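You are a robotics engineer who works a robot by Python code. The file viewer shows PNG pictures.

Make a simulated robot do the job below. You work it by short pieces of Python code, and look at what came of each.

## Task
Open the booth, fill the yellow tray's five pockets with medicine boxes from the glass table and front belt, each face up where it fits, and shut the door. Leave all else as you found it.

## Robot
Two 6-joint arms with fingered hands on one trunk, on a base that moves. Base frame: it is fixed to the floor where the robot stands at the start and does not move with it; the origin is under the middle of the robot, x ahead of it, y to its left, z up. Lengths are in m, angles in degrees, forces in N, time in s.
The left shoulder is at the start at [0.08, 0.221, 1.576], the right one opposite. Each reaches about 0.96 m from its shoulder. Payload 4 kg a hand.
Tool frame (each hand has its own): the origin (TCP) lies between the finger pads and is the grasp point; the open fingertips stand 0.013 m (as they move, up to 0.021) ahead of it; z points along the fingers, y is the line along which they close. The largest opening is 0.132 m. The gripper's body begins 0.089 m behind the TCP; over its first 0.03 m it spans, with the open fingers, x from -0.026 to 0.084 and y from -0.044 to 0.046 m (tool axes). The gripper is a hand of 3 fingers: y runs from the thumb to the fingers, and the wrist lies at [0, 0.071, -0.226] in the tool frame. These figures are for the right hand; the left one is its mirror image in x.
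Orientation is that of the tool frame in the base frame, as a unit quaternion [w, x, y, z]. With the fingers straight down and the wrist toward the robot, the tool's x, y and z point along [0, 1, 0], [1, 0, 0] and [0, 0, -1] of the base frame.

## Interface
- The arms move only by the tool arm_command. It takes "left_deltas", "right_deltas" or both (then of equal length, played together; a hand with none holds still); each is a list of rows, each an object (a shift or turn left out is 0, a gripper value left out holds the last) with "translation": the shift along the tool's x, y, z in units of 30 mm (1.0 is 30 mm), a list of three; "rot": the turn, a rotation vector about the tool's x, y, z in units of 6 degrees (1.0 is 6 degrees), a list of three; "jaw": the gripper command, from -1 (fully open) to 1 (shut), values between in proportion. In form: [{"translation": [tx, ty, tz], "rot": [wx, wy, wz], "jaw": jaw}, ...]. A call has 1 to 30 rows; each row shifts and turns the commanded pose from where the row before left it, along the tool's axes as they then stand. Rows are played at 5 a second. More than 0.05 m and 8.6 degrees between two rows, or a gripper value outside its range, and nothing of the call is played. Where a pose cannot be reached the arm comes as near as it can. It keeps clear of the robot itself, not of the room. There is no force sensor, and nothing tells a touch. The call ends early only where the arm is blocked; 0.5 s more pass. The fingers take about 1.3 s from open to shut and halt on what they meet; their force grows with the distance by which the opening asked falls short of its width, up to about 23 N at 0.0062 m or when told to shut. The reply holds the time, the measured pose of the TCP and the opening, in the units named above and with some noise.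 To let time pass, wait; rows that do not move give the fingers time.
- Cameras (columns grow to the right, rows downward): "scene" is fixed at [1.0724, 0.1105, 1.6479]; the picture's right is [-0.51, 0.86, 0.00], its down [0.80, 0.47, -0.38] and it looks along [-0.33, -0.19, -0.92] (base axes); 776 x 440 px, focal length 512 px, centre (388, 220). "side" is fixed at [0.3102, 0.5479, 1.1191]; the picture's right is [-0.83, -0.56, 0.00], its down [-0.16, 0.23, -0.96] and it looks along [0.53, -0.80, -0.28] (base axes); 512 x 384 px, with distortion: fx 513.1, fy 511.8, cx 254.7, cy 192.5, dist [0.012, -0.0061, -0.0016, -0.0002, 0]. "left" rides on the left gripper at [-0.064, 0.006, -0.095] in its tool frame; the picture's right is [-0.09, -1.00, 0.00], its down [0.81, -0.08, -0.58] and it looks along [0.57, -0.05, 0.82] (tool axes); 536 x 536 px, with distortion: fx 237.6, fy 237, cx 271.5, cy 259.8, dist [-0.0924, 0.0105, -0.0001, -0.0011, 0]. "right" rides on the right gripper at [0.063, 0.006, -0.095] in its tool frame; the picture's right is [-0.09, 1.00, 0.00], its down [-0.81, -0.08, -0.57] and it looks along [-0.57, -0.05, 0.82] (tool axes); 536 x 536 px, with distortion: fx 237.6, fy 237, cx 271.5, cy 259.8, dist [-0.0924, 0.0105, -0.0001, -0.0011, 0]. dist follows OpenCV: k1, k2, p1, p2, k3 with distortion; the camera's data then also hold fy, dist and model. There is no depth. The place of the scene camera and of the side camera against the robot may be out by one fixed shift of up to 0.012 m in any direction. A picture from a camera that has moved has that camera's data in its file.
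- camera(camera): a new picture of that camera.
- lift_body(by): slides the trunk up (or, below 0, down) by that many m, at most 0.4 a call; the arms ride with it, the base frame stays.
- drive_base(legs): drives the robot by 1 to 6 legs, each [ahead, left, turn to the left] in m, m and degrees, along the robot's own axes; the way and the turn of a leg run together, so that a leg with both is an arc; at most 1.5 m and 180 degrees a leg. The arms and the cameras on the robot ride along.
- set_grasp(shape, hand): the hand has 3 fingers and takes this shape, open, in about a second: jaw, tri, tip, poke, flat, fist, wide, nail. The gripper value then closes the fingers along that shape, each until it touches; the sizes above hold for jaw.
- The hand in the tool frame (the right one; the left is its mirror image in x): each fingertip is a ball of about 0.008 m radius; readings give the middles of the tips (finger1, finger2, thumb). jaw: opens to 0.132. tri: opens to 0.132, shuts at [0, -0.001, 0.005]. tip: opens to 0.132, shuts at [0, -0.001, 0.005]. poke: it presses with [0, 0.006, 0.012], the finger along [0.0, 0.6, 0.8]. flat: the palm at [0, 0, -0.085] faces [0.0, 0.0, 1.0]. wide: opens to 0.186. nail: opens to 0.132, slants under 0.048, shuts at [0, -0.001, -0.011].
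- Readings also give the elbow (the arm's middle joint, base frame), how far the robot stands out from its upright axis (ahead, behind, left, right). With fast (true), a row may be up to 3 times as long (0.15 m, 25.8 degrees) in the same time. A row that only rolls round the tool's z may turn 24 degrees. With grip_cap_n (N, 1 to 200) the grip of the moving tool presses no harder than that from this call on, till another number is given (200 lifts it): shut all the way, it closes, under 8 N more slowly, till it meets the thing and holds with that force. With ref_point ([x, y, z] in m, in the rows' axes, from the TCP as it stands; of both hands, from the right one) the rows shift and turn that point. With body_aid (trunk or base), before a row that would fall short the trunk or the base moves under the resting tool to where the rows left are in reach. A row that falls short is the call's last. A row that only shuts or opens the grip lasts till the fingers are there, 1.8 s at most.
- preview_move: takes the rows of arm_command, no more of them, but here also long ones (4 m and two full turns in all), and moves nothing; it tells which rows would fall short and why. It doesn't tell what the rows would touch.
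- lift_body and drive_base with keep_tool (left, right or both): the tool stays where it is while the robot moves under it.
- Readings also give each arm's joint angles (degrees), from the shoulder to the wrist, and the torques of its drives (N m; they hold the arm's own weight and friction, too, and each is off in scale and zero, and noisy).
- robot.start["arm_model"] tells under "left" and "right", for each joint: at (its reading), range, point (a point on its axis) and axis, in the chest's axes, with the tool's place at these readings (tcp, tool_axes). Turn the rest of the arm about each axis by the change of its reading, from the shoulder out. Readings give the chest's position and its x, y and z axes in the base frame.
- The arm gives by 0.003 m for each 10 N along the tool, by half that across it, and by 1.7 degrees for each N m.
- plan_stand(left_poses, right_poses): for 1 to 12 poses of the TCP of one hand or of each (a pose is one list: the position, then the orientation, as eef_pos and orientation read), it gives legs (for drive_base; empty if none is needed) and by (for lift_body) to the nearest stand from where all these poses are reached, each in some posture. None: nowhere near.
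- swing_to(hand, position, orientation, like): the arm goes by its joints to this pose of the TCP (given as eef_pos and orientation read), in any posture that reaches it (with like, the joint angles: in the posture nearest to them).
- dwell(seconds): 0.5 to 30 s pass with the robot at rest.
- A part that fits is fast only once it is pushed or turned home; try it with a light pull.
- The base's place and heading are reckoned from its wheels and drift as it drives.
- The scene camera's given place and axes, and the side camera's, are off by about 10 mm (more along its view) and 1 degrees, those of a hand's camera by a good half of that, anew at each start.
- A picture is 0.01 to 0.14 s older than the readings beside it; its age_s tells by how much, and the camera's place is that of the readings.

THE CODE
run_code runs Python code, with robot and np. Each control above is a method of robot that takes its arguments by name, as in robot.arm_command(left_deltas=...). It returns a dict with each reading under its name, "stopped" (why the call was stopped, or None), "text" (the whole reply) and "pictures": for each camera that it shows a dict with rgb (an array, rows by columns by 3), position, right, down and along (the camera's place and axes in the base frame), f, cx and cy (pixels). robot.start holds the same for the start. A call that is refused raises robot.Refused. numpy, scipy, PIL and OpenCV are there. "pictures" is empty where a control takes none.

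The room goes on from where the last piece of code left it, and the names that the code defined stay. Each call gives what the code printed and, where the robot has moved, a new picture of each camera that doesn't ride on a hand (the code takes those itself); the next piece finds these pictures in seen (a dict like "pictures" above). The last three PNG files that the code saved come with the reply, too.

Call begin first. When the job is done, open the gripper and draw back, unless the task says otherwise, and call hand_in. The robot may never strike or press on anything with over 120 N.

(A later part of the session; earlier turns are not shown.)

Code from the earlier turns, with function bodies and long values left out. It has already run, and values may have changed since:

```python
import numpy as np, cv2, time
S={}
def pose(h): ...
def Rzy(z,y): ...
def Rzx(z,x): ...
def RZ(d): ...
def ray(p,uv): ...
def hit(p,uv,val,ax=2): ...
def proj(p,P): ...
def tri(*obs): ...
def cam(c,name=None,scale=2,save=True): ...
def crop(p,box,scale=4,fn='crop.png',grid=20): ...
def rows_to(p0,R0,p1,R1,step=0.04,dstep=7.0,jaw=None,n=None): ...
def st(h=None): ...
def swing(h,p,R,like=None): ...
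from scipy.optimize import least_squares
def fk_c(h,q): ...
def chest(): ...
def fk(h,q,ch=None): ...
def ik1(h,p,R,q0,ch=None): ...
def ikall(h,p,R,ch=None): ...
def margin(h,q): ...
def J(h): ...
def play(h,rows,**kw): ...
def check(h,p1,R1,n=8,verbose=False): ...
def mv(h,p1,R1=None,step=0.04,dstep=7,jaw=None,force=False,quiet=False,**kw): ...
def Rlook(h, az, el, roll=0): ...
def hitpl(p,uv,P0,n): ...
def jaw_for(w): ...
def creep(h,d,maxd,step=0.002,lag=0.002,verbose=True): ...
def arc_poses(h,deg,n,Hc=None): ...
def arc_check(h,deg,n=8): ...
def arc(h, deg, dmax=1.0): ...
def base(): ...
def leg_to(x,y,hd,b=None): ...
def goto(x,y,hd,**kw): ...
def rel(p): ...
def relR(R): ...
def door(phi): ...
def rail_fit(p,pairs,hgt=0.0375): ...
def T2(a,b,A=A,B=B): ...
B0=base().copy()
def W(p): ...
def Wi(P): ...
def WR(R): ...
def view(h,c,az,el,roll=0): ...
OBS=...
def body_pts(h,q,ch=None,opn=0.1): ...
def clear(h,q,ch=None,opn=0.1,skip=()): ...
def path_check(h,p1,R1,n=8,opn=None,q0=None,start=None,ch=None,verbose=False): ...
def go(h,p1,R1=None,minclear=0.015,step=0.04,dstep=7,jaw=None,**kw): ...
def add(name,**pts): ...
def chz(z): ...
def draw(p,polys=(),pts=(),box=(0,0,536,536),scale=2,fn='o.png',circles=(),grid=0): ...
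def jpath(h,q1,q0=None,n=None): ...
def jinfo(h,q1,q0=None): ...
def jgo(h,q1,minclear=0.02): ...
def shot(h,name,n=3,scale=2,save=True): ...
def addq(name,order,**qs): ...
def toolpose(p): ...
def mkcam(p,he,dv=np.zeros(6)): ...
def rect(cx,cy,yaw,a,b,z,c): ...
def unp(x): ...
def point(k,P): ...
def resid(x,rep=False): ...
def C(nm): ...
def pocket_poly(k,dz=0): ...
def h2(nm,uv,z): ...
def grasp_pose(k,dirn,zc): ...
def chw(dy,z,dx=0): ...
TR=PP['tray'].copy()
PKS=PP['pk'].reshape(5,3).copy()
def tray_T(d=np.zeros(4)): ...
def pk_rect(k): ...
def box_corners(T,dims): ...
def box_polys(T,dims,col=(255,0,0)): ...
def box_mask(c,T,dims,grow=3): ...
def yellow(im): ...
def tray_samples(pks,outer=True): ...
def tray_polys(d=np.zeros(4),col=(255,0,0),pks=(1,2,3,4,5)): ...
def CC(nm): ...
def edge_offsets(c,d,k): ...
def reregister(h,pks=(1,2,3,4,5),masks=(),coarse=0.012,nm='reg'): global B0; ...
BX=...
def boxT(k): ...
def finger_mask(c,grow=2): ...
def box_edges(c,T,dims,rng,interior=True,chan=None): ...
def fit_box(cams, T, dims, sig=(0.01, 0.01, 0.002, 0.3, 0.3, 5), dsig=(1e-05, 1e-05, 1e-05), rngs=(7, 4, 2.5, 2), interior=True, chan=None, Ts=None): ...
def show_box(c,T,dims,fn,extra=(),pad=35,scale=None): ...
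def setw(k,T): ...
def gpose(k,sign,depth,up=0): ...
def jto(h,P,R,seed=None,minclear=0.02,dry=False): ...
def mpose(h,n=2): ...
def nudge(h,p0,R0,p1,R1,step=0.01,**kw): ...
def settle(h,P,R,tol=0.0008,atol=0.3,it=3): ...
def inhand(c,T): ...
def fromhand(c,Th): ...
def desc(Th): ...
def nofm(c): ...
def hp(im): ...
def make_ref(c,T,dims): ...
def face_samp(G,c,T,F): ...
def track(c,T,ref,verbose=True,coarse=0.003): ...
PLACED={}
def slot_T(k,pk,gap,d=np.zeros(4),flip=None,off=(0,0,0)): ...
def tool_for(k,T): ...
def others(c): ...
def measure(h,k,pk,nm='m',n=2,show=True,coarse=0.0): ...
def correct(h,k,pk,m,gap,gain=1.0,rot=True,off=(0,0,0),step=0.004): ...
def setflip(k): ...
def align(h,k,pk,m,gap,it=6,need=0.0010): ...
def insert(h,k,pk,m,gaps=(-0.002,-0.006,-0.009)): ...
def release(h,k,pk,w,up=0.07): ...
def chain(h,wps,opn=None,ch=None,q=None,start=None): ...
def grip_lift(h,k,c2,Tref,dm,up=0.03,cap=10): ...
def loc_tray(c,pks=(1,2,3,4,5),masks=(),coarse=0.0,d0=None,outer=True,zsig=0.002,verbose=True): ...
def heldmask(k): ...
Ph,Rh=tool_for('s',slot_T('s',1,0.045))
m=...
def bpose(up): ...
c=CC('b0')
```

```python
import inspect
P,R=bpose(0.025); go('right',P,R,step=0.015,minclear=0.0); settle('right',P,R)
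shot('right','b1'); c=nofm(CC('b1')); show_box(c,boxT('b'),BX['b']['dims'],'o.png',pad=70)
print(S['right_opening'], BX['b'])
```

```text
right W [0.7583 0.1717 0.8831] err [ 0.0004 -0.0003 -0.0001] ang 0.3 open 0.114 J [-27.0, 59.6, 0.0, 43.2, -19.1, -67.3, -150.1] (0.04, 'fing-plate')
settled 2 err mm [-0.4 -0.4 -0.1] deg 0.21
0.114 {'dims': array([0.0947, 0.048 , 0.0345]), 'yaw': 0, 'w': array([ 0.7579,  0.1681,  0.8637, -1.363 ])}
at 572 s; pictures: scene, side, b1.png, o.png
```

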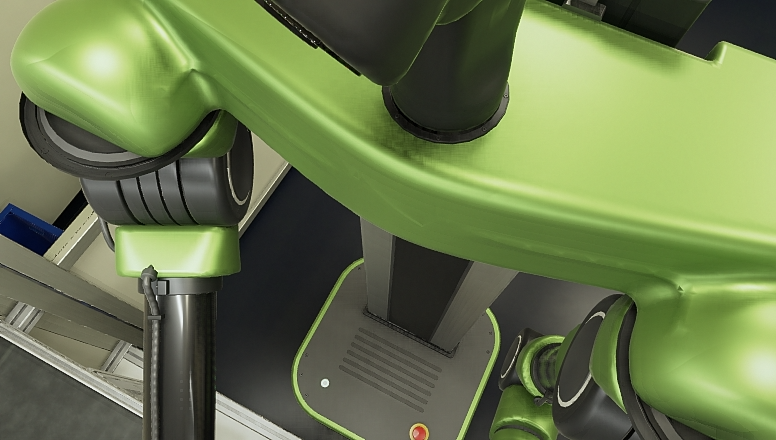

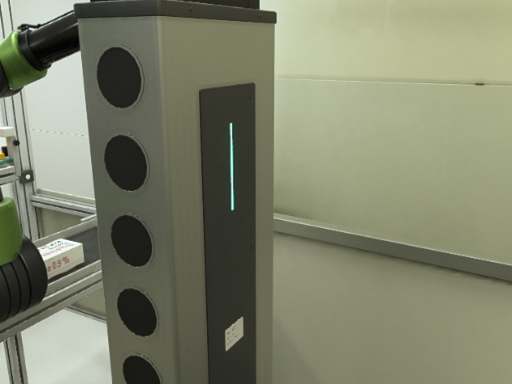

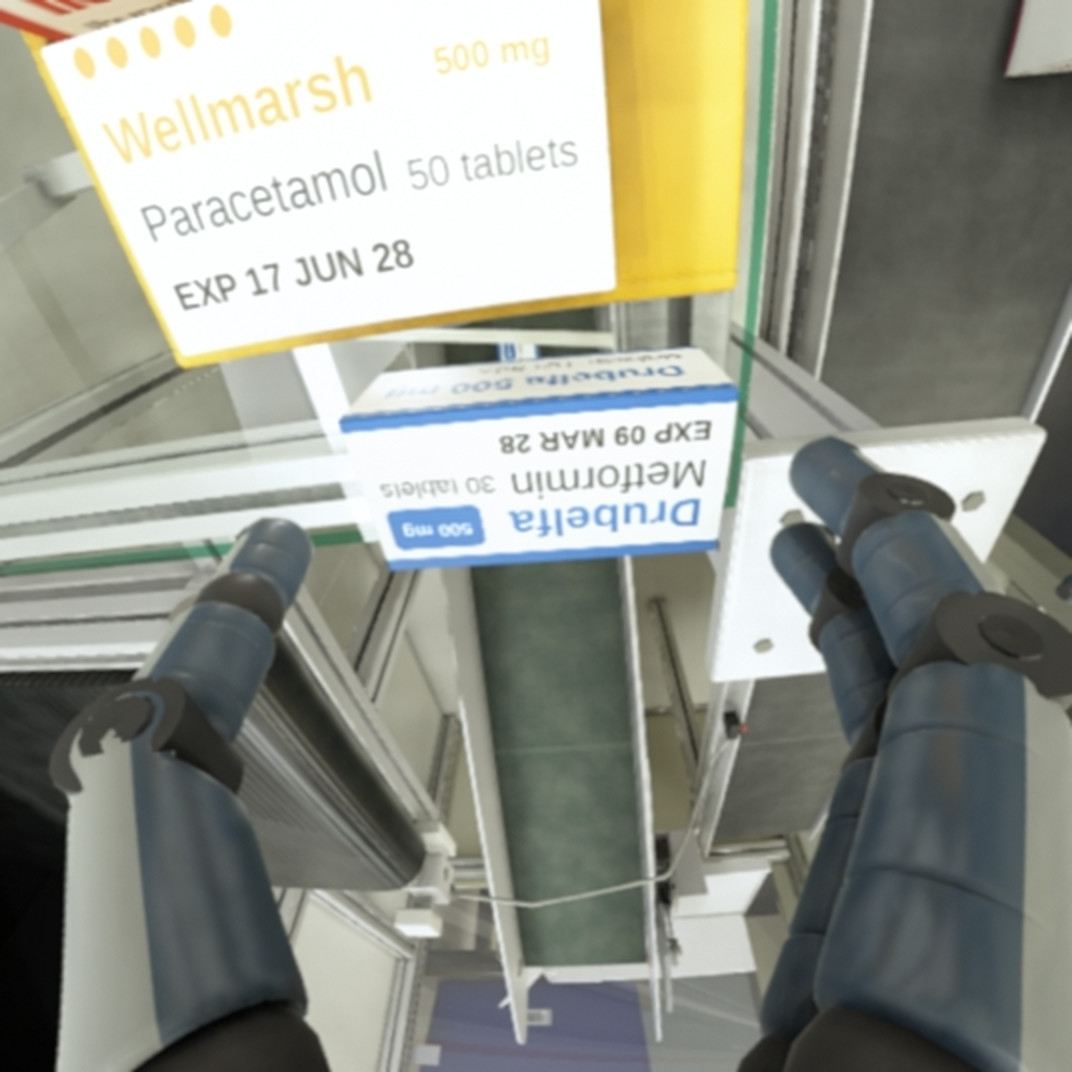

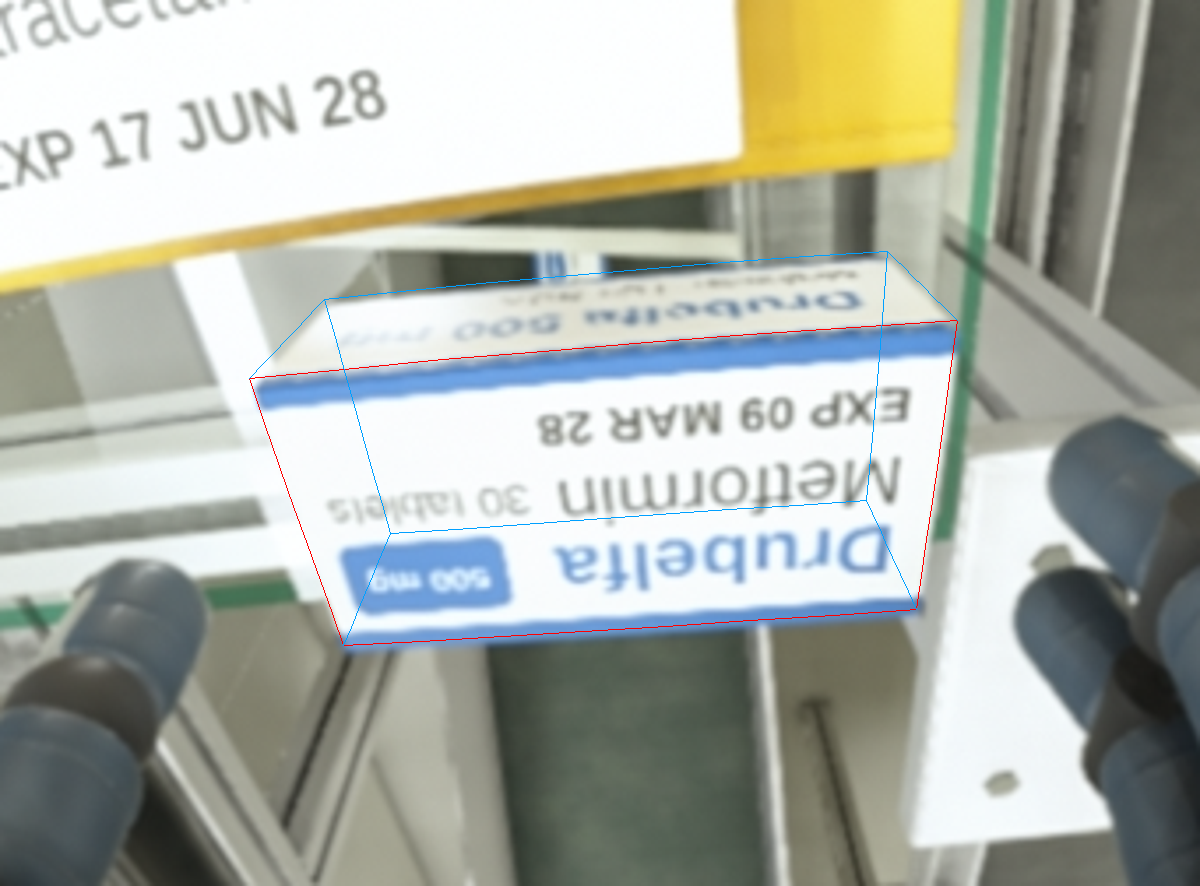

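```python
P,R=bpose(0.0); go('right',P,R,step=0.01,minclear=0.0); settle('right',P,R)
shot('right','b2',n=3); c2=nofm(CC('b2'))
print(proj(c2,box_corners(boxT('b'),BX['b']['dims'])).round(1))
show_box(c2,boxT('b'),BX['b']['dims'],'o.png',pad=25)
```

```text
right W [0.7579 0.1717 0.8586] err [ 0.     -0.0004  0.0004] ang 0.2 open 0.114 J [-26.9, 59.3, 0.0, 39.6, -19.9, -63.8, -148.4] (0.015, 'fing-plate')
settled 0 err mm [ 0.  -0.3  0.4] deg 0.21
[[181.7 315.1]
 [145.  232.4]
 [390.9 213.9]
 [371.3 304.8]
 [198.8 273.1]
 [174.9 200.1]
 [362.5 184.7]
 [352.8 263.3]]
at 576 s; pictures: scene, side, b2.png, o.png
```

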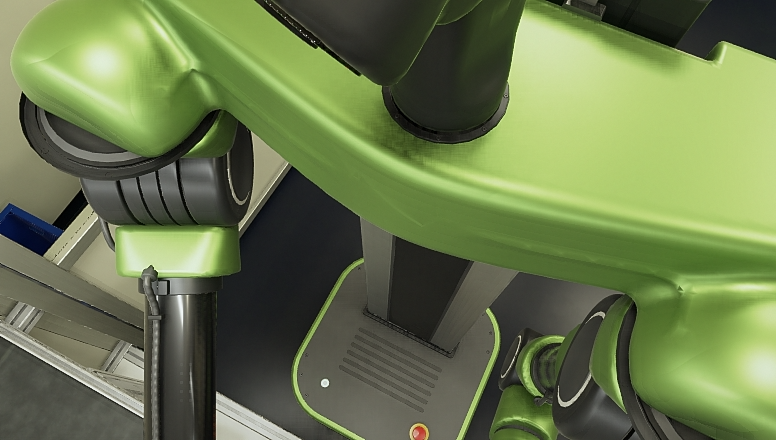

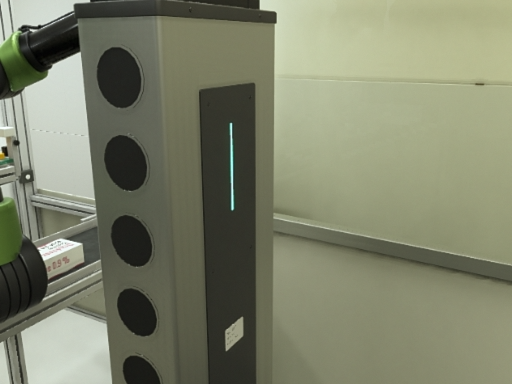

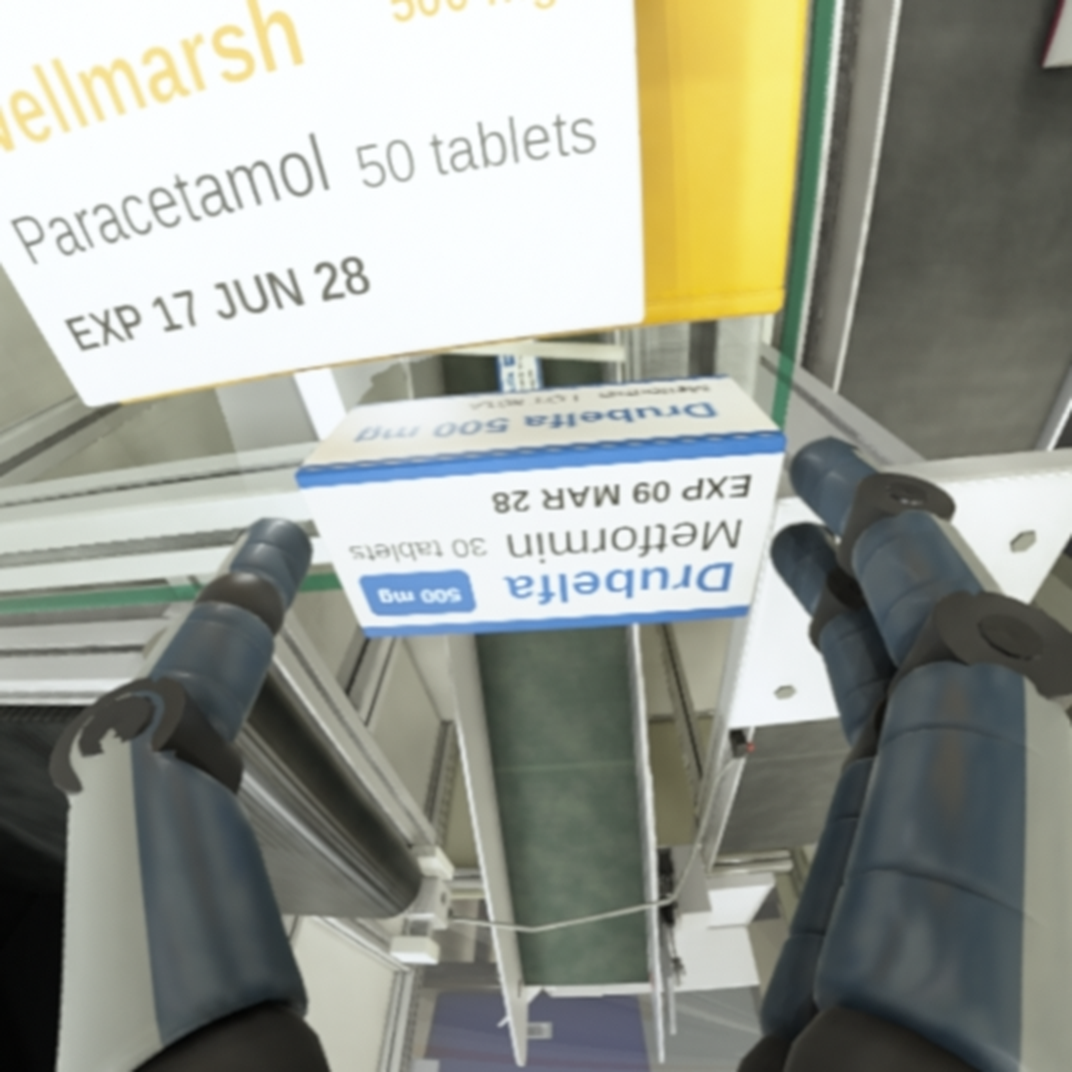

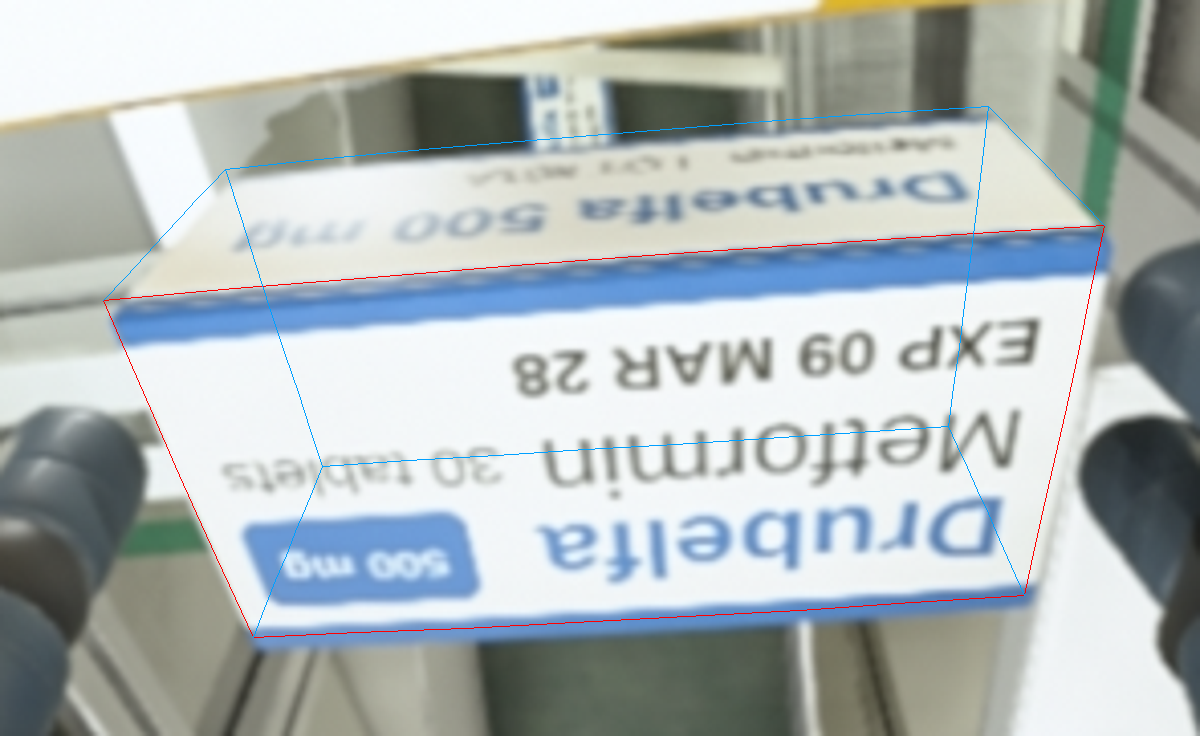

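```python
T0=boxT('b'); dm=BX['b']['dims'].copy()
sc=1200/295; 
uv0=proj(c2,box_corners(T0,dm))
drawn={0:(253,637),1:(103,300),2:(1104,225),3:(1024,595),5:(225,169),6:(988,106)}
real={0:(256,650),1:(111,313),2:(1111,235),3:(1036,603),5:(236,179),6:(990,116)}
ids=list(real); tgt=np.array([uv0[i]+(np.array(real[i])-drawn[i])/sc for i in ids])
def mkT(x): return (T0[0]+T0[1]@x[:3],T0[1]@RZ(x[3])), dm+x[4:7]
def f(x):
    T,d=mkT(x); return np.r_[(proj(c2,box_corners(T,d))[ids]-tgt).ravel()/0.5,x[2]/0.0007,x[4:7]/0.001]
so=least_squares(f,np.zeros(7),x_scale=[.001]*3+[1]+[.001]*3); print(so.x.round(4),so.fun.round(1))
Tman,dman=mkT(so.x)
Tf,df=fit_box([c2],Tman,dman,sig=(0.002,0.002,0.001,0.3,0.3,1),dsig=(0.0005,0.0005,0.0005),rngs=(2.5,2))
show_box(c2,Tman,dman,'o.png',pad=25)
show_box(c2,Tf,df,'o2.png',pad=25)
```

```text
[-0.0007  0.0013  0.0004  0.2516  0.0004 -0.0001  0.001 ] [ 2.  -1.4 -0.3  1.1  0.6  1.1 -1.9 -0.  -1.6 -0.3  1.1 -1.5  0.6  0.4 -0.1  1. ]
box fit d [0.02 0.09 0.4 ] [ 0.04 -0.24 -0.51] dims [95.2 48.  34.9] n [[12, 21, 15, 36, 0, 36, 0, 0, 0, 5, 12, 0]] rms 0.45
at 576 s; pictures: o.png, o2.png
```

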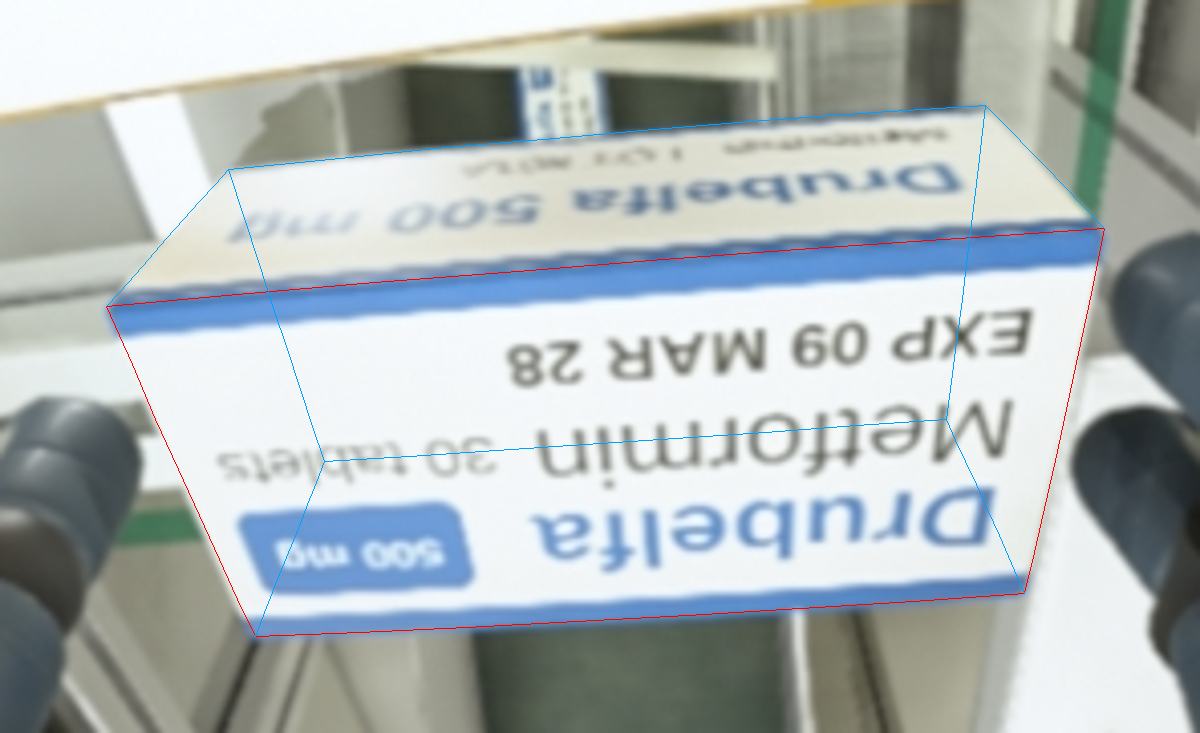

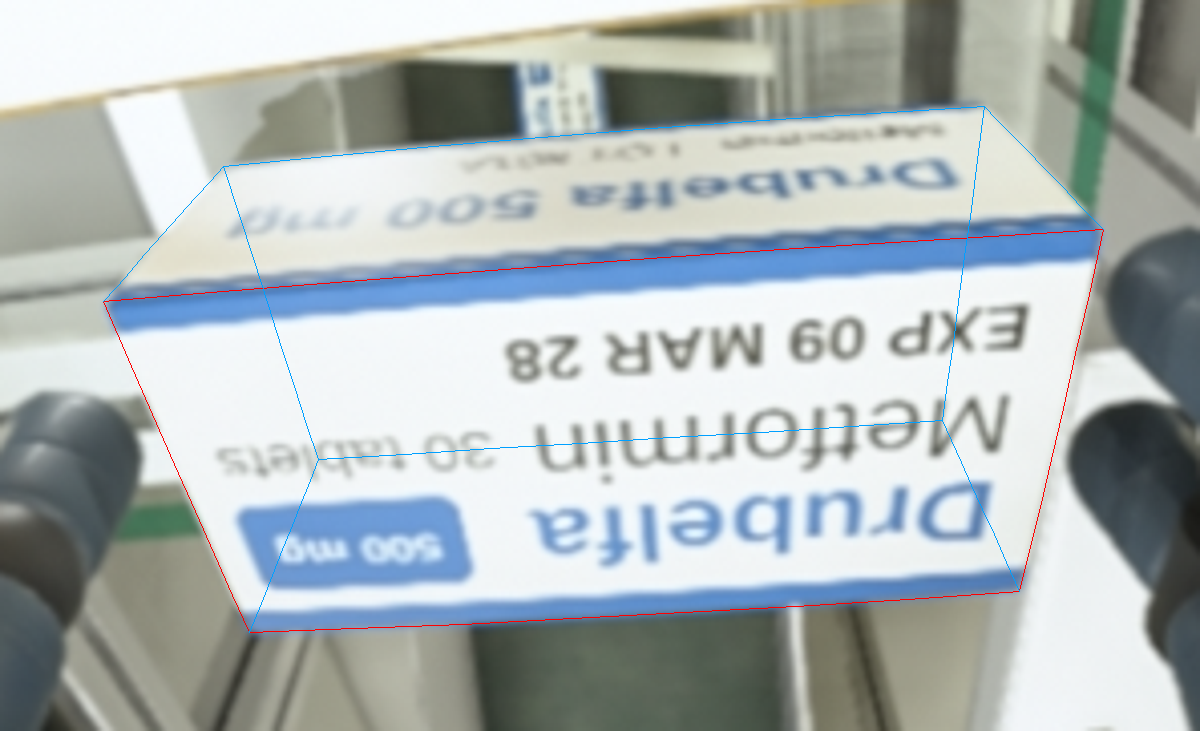

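```python
Tref=((Tman[0]+Tf[0])/2,Tman[1]@RZ(-0.25)); dm=np.array([0.0949,0.048,0.035])
grip_lift('right','b',c2,Tref,dm,up=0.04)
```

```text
0.088 [[0.0118, 0.053, 0.005], [-0.0115, 0.0527, 0.0051], [-0.0002, -0.053, 0.0037]]
track d [ 0.88  0.48 -0.31] [0.51 0.05 0.19] rms 0.19
in hand mm [ 1.9  0.1 -5.6] rot(tool xyz) [-0.02 -0.35 -0.29]
right W [0.7587 0.172  0.8979] err [ 0.0007  0.0003 -0.0006] ang 0.0 open 0.088 J [-27.0, 60.4, 0.0, 44.1, -19.1, -69.1, -150.3] (0.021, 'fing-table')
0.088
track d [ 0.   -0.02  0.01] [ 0.04 -0.04 -0.06] rms 0.21
in hand mm [ 2.   0.1 -5.6] rot(tool xyz) [ 0.01 -0.39 -0.23]
at 581 s; pictures: scene, side, o.png
```

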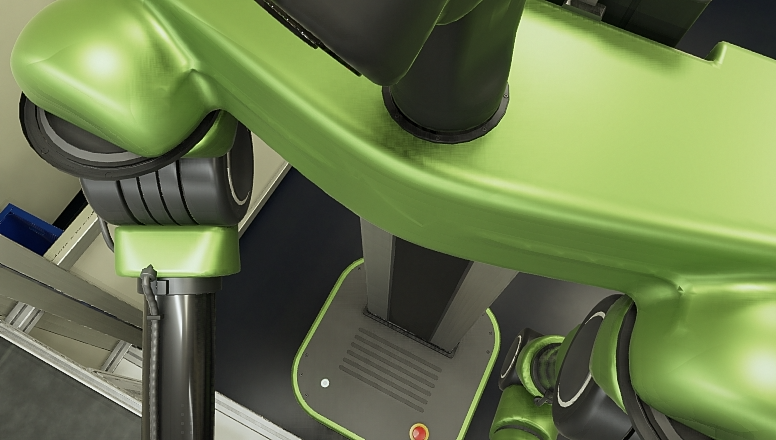

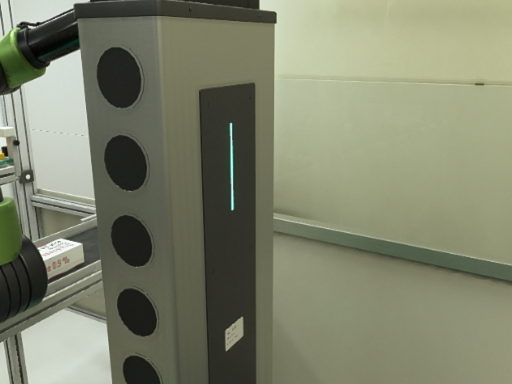

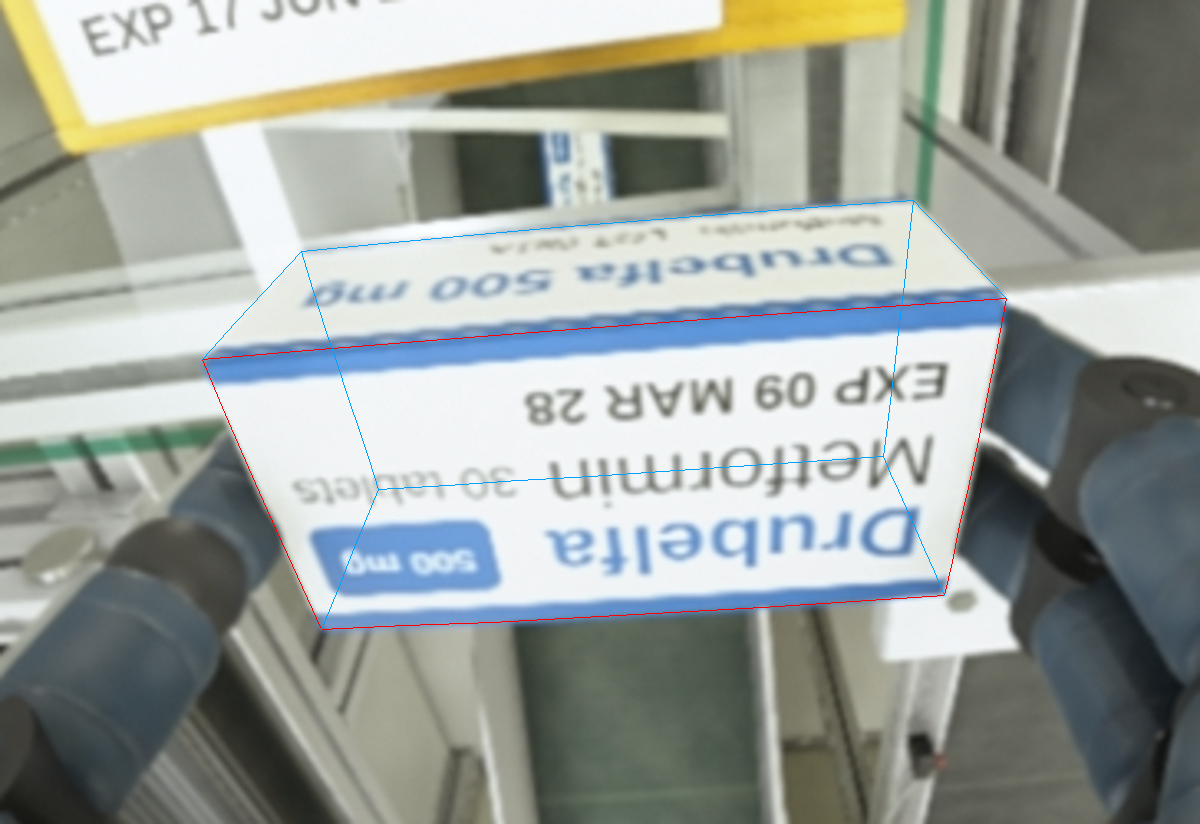

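```python
Rpl=WR(Rzy([0,0,-1],[-1,0,0]))
p,R=pose('right'); w=Wi(p)
go('right',W([w[0],w[1],0.96]),R,step=0.025)
print(OBS)
print(PKS,TR)
```

```text
right W [0.758  0.1727 0.961 ] err [-0.0008  0.0006  0.001 ] ang 0.4 open 0.088 J [-27.0, 63.7, 0.0, 48.0, -18.1, -75.7, -153.2] (0.064, 'thumb-table')
{'ldoor': ([0.23, 0.435, 0], [0.278, 2, 1.56]), 'rdoor': ([-0.85, -0.7, 0], [0.34, -0.572, 1.56]), 'rwall': ([0.2, -1, 0], [1.3, -0.66, 1.6]), 'roof': ([0.23, -1, 1.47], [1.3, 2, 1.6]), 'belt': ([0.33, -0.7, 0.5], [0.58, 1.1, 0.617]), 'plate': ([0.56, 0.174, 0.8], [0.687, 0.312, 0.83]), 'pcol': ([0.575, 0.195, 0], [0.67, 0.29, 0.82]), 'table': ([0.675, -0.25, 0.78], [1.18, 0.21, 0.828]), 'sens': ([0.697, -0.243, 0.87], [0.735, -0.204, 0.91]), 'scan': ([0.45, 0.42, 1.15], [0.75, 1.0, 1.56]), 'hood': ([0.3, -0.7, 0.6], [0.58, -0.62, 0.82]), 'guide': ([0.566, -0.7, 0.5], [0.58, 1.1, 0.637]), 'sens2': ([0.69, -0.275, 0.75], [0.76, -0.215, 0.88])}
[[ 0.1336  0.0884  0.0537]
 [ 0.0638  0.1384  0.0638]
 [-0.0036  0.1085  0.0489]
 [-0.0683  0.1134  0.0587]
 [-0.1347  0.0985  0.0518]] [ 0.7817 -0.0371  0.486   0.8442  0.1477  0.3308]
at 582 s; pictures: scene, side
```

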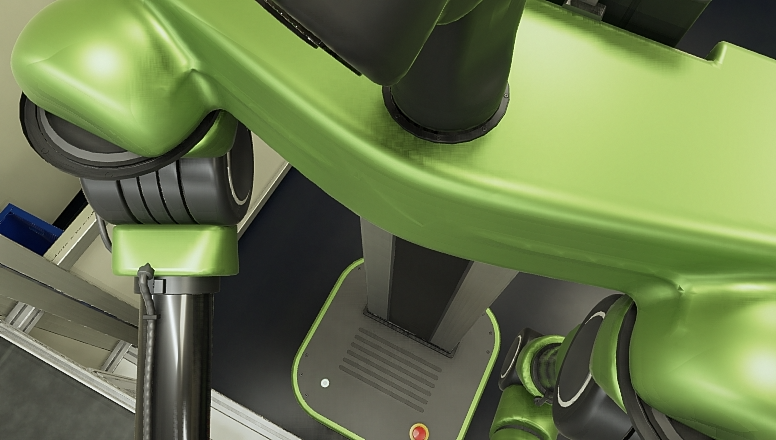

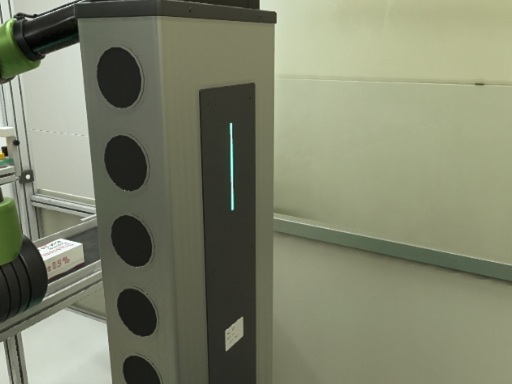

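```python
for by in (-0.06,-0.075,-0.09,-0.11,-0.13):
    ch=chw(by,chest()[0][2],dx=-0.0075)
    out=[]
    q=J('right')
    for gap in (0.085,0.045,-0.01):
        P,R=tool_for('b',slot_T('b',5,gap))
        q,e=ik1('right',P,R,q,ch); out.append((q.round(0).tolist(),round(e,4),round(margin('right',q),1),clear('right',q,ch,0.104)))
    print(by); [print('   ',o) for o in out]
    print('   left',clear('left',J('left'),ch,0.13))
print({k:v for k,v in S.items() if 'stands' in k or 'out' in k or 'axis' in k})
print(chest()[0],Wi(chest()[0]))
```

```text
-0.06
    ([-10.0, 56.0, 0.0, 63.0, -7.0, -80.0, -172.0], 0.0, 0.4, (0.04, 'fing-sens'))
    ([-10.0, 53.0, 0.0, 62.0, -7.0, -75.0, -171.0], 0.0, 0.9, (0.013, 'fing-sens'))
    ([-10.0, 50.0, 0.0, 58.0, -7.0, -69.0, -170.0], 0.0, 1.7, (0.013, 'fing-sens'))
   left (0.069, 'thumb-plate')
-0.075
    ([-11.0, 57.0, 0.0, 62.0, -7.0, -79.0, -170.0], 0.0, 1.6, (0.04, 'fing-sens'))
    ([-11.0, 54.0, 0.0, 61.0, -8.0, -75.0, -170.0], 0.0, 2.2, (0.013, 'fing-sens'))
    ([-11.0, 51.0, 0.0, 57.0, -8.0, -68.0, -169.0], 0.0, 3.1, (0.013, 'fing-sens'))
   left (0.072, 'thumb-plate')
-0.09
    ([-12.0, 57.0, 0.0, 61.0, -8.0, -79.0, -169.0], 0.0, 2.8, (0.04, 'fing-sens'))
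    ([-12.0, 54.0, 0.0, 59.0, -8.0, -75.0, -169.0], 0.0, 3.5, (0.013, 'fing-sens'))
    ([-12.0, 52.0, 0.0, 55.0, -9.0, -68.0, -167.0], 0.0, 4.5, (0.013, 'fing-sens'))
   left (0.078, 'thumb-plate')
-0.11
    ([-14.0, 58.0, 0.0, 59.0, -9.0, -78.0, -168.0], 0.0, 4.5, (0.04, 'fing-sens'))
    ([-14.0, 55.0, 0.0, 57.0, -10.0, -74.0, -167.0], 0.0, 5.2, (0.013, 'fing-sens'))
    ([-14.0, 53.0, 0.0, 53.0, -10.0, -67.0, -166.0], 0.0, 6.4, (0.013, 'fing-sens'))
   left (0.089, 'thumb-plate')
-0.13
    ([-16.0, 59.0, 0.0, 57.0, -10.0, -77.0, -166.0], 0.0, 6.2, (0.04, 'fing-sens'))
    ([-16.0, 56.0, 0.0, 55.0, -11.0, -73.0, -165.0], 0.0, 7.0, (0.013, 'fing-sens'))
    ([-16.0, 54.0, 0.0, 51.0, -11.0, -66.0, -164.0], 0.0, 8.4, (0.013, 'fing-sens'))
   left (0.102, 'thumb-plate')
{'stands out': [0.841, 0.29, 0.303, 0.316], "right joints allow a turn about the tool's z of": [30.0, -10.0], "left joints allow a turn about the tool's z of": [10.0, -60.0], 'right hand out of reach, approached as far as the arm can': "row 1 (row 1: the arm would meet the robot's body; short by 0.017 m and 2.0 degrees)"}
[0.906  0.0998 1.2283] [-0.0024  0.0837  1.2283]
at 582 s; pictures: none, as the robot has not moved
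```

```python
print({k:(0.834+BX[k]['dims'][2]).round(4) for k in PLACED})
t=W([-0.011,-0.10,0]); goto(t[0],t[1],B0[2])
print(Wi([*base()[:2],0]),base(),S['stopped'])
P,R=tool_for('b',slot_T('b',5,0.085)); print(Wi(P))
go('right',P+W([0,0.015,0])-W([0,0,0]),R,step=0.03)
reregister('right',pks=(5,),masks=heldmask('b'),coarse=0.010)
```

```text
{'g': np.float64(0.8609), 'v': np.float64(0.8533), 'r': np.float64(0.8779), 's': np.float64(0.8786)}
base [0.9229, -0.0857, 6.8] None
[-0.008  -0.1025  0.    ] [ 0.9229 -0.0857  6.8   ] None
[ 0.7829 -0.1699  0.9586]
right W [ 0.7829 -0.1551  0.9578] err [-0.     -0.0003 -0.0008] ang 0.2 open 0.088 J [-15.1, 58.5, 0.0, 58.2, -9.9, -77.7, -166.8] (0.048, 'fing-sens')
tray d(mm,mm,deg,mm) [ 0.14 -0.91  0.27  0.77] n 56 ny 23 outer 14 outer res -0.48 rms px 0.32
B0 [0.919  0.0125 7.1977] base in W [-0.0085 -0.0979  0.    ] -0.3977002039835833
at 587 s; pictures: scene, side, reg.png
```

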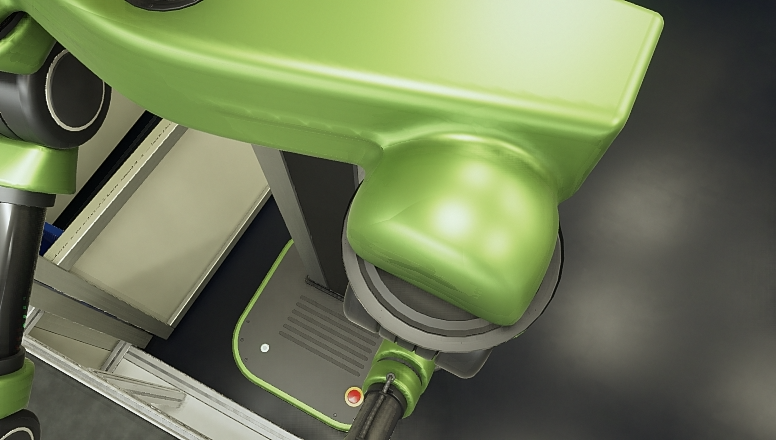

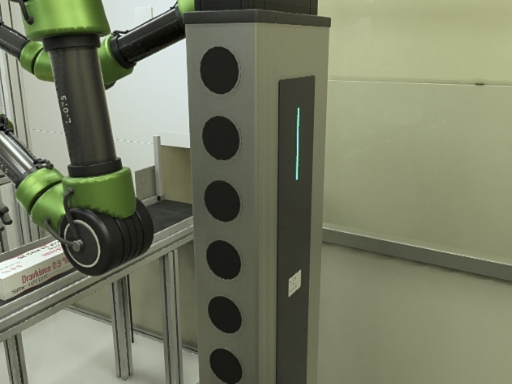

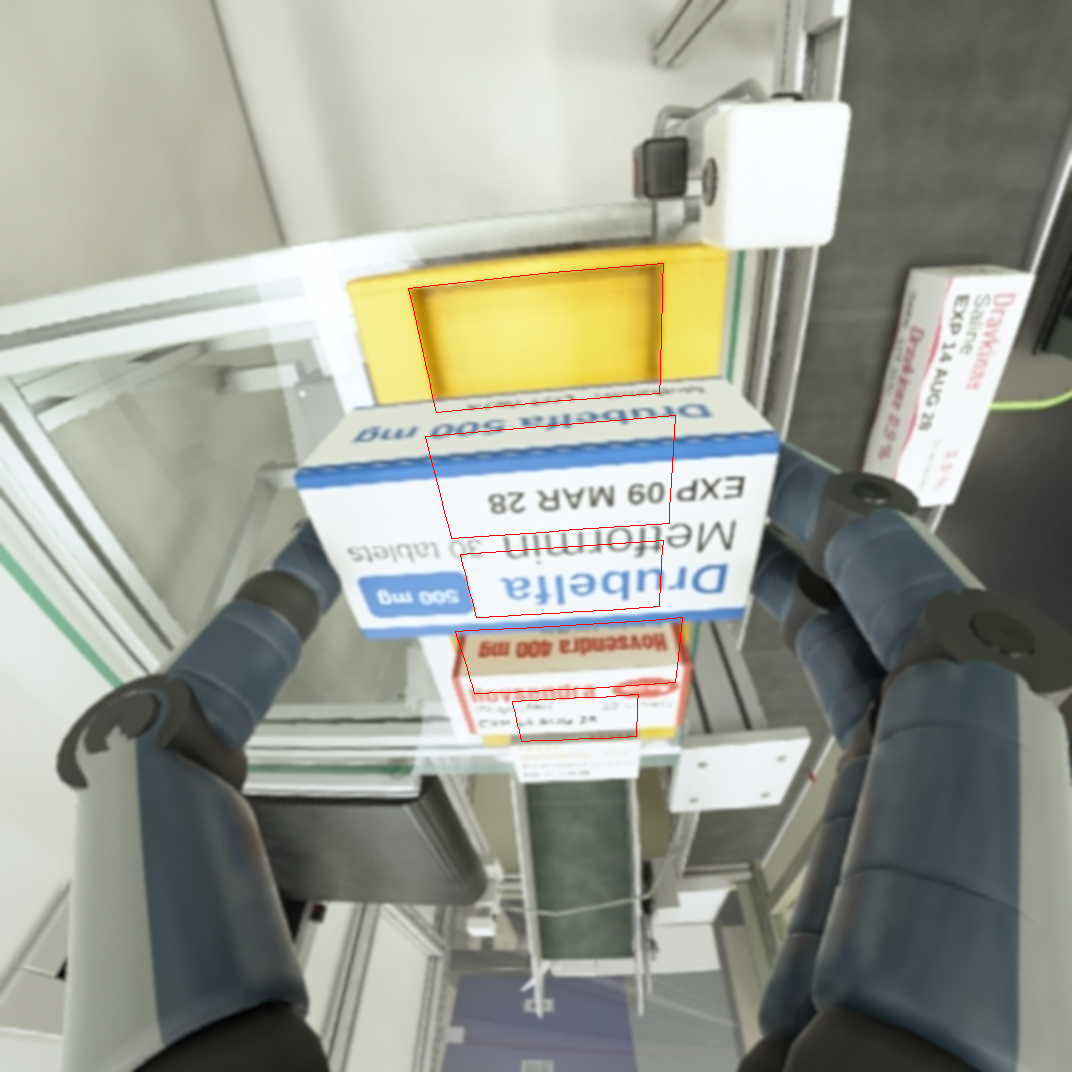

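```python
c=CC('reg')
for uv in [(733,108),(850,102),(830,243),(725,248)]:
    print(Wi(hit(c,np.array(uv)/2,0.908)))
Rpl=WR(Rzy([0,0,-1],[-1,0,0]))
P,R=tool_for('b',slot_T('b',5,0.05)); go('right',P,R,step=0.015,minclear=0.005)
BX['b'].pop('d',None)
m=measure('right','b',5,coarse=0.002); shot('right','full')
```

```text
[ 0.7309 -0.238   0.908 ]
[ 0.7029 -0.2388  0.908 ]
[ 0.7025 -0.2078  0.908 ]
[ 0.7304 -0.2076  0.908 ]
right W [ 0.7833 -0.1697  0.9253] err [0.0003 0.0002 0.0017] ang 0.2 open 0.088 J [-13.8, 55.4, 0.0, 58.4, -9.3, -74.7, -167.5] (0.015, 'fing-sens')
tray d(mm,mm,deg,mm) [ 0.31 -0.32  0.13  1.24] n 49 ny 23 outer 19 outer res -0.11 rms px 0.31
  bottom vs rim centre mm [-0.1  1.  49.4] rot [-0.12 -0.12 -0.4 ] margins B F L R [1.8 1.5 0.6 2.6] slip 0.02 0.03
at 591 s; pictures: scene, side, m.png, full.png
```

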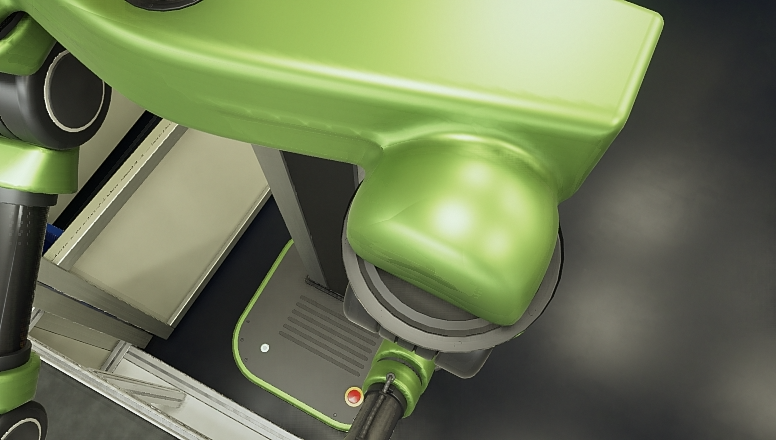

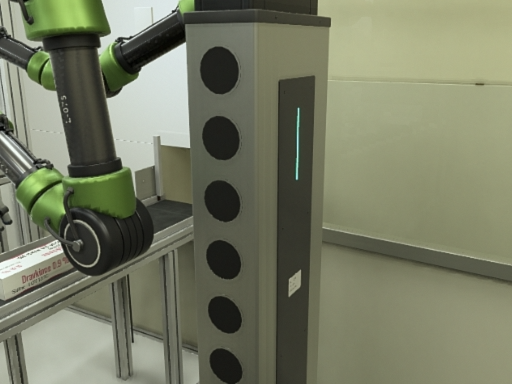

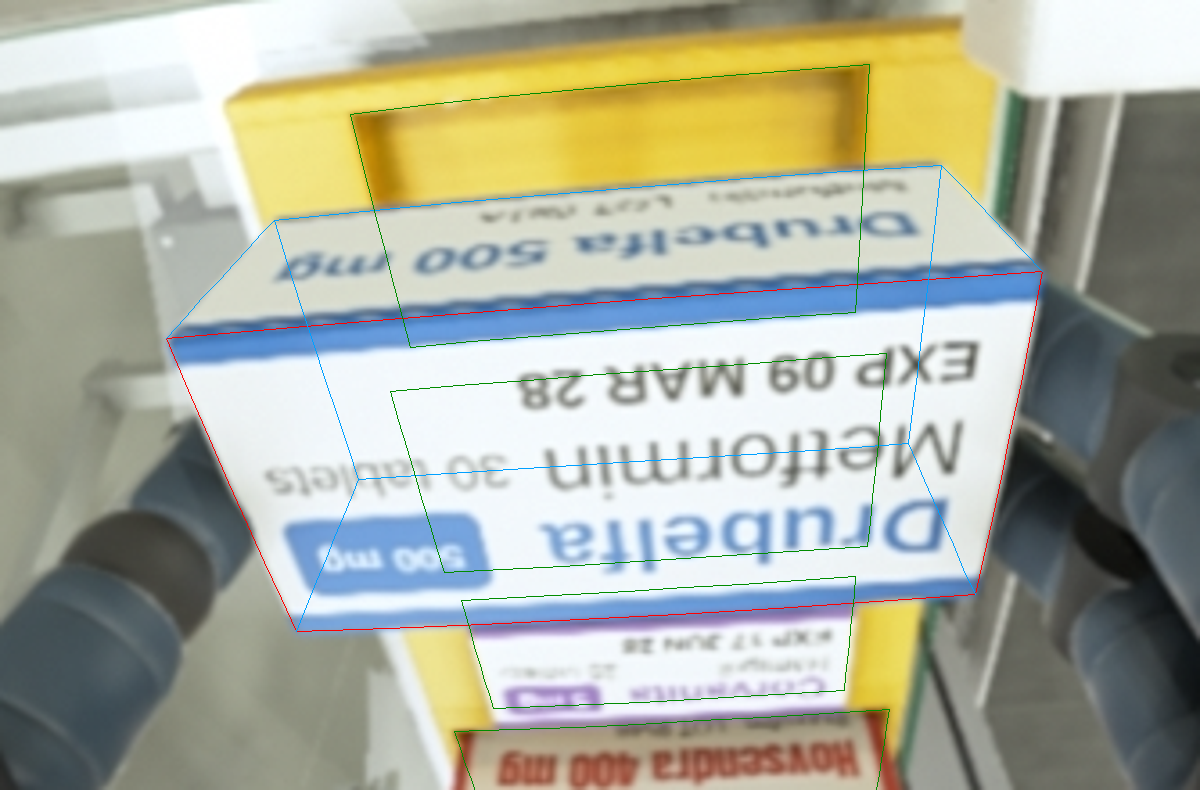

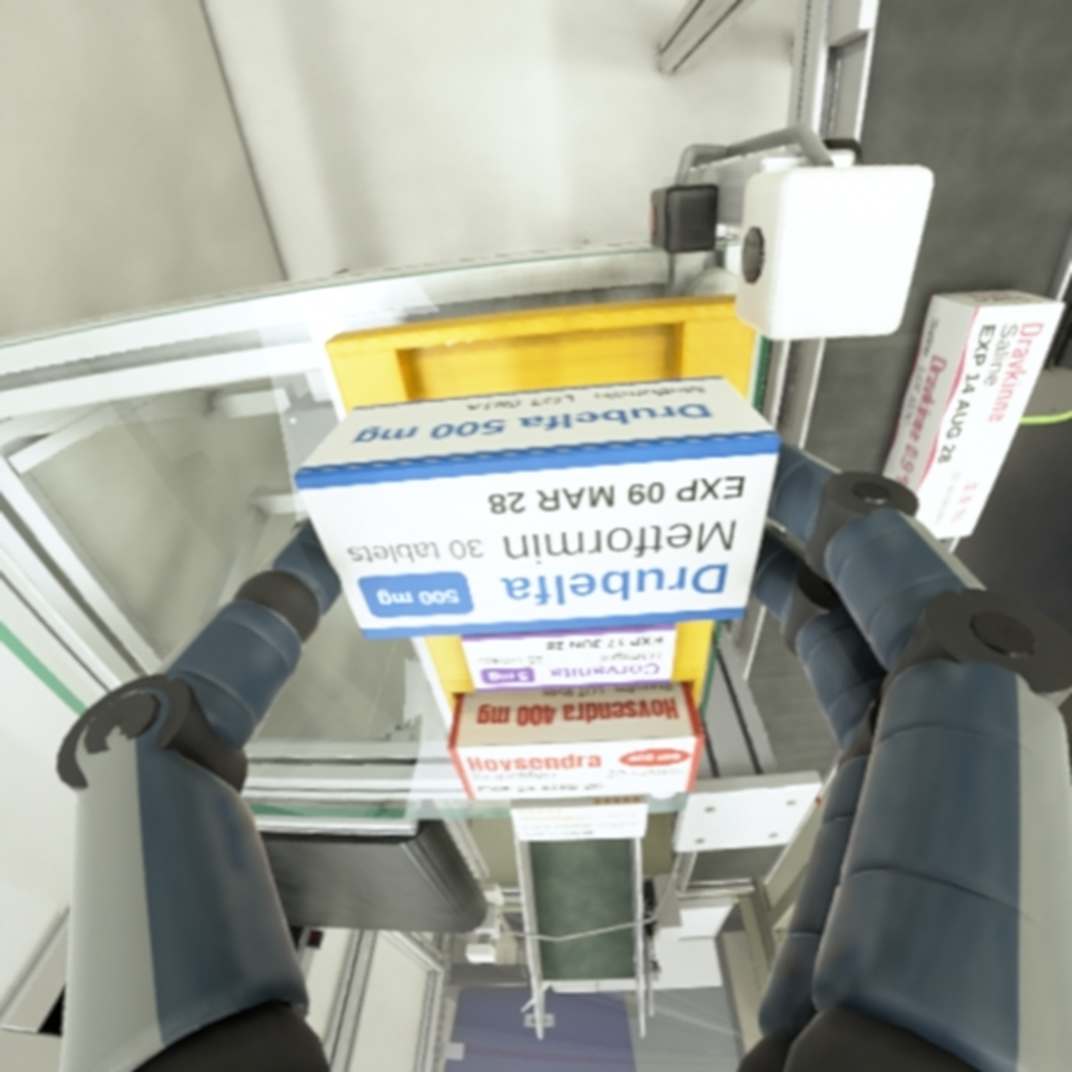

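```python
m=align('right','b',5,m,0.025,it=3)
m=align('right','b',5,m,0.012,it=3)
shot('right','full')
```

```text
tray d(mm,mm,deg,mm) [ 0.07 -0.05  0.03  1.55] n 51 ny 21 outer 28 outer res -0.07 rms px 0.33
  bottom vs rim centre mm [-0.3  0.2 24.6] rot [-0.17 -0.16  0.22] margins B F L R [2.  1.4 1.6 1.9] slip 0.01 0.01
tray d(mm,mm,deg,mm) [-0.18  0.67  0.07  0.4 ] n 41 ny 7 outer 34 outer res -0.07 rms px 0.36
  bottom vs rim centre mm [ 0.1  0.4 12.3] rot [0.22 0.25 0.17] margins B F L R [1.6 1.9 1.4 2.2] slip 0.01 0.0
at 597 s; pictures: scene, side, m.png, full.png
```

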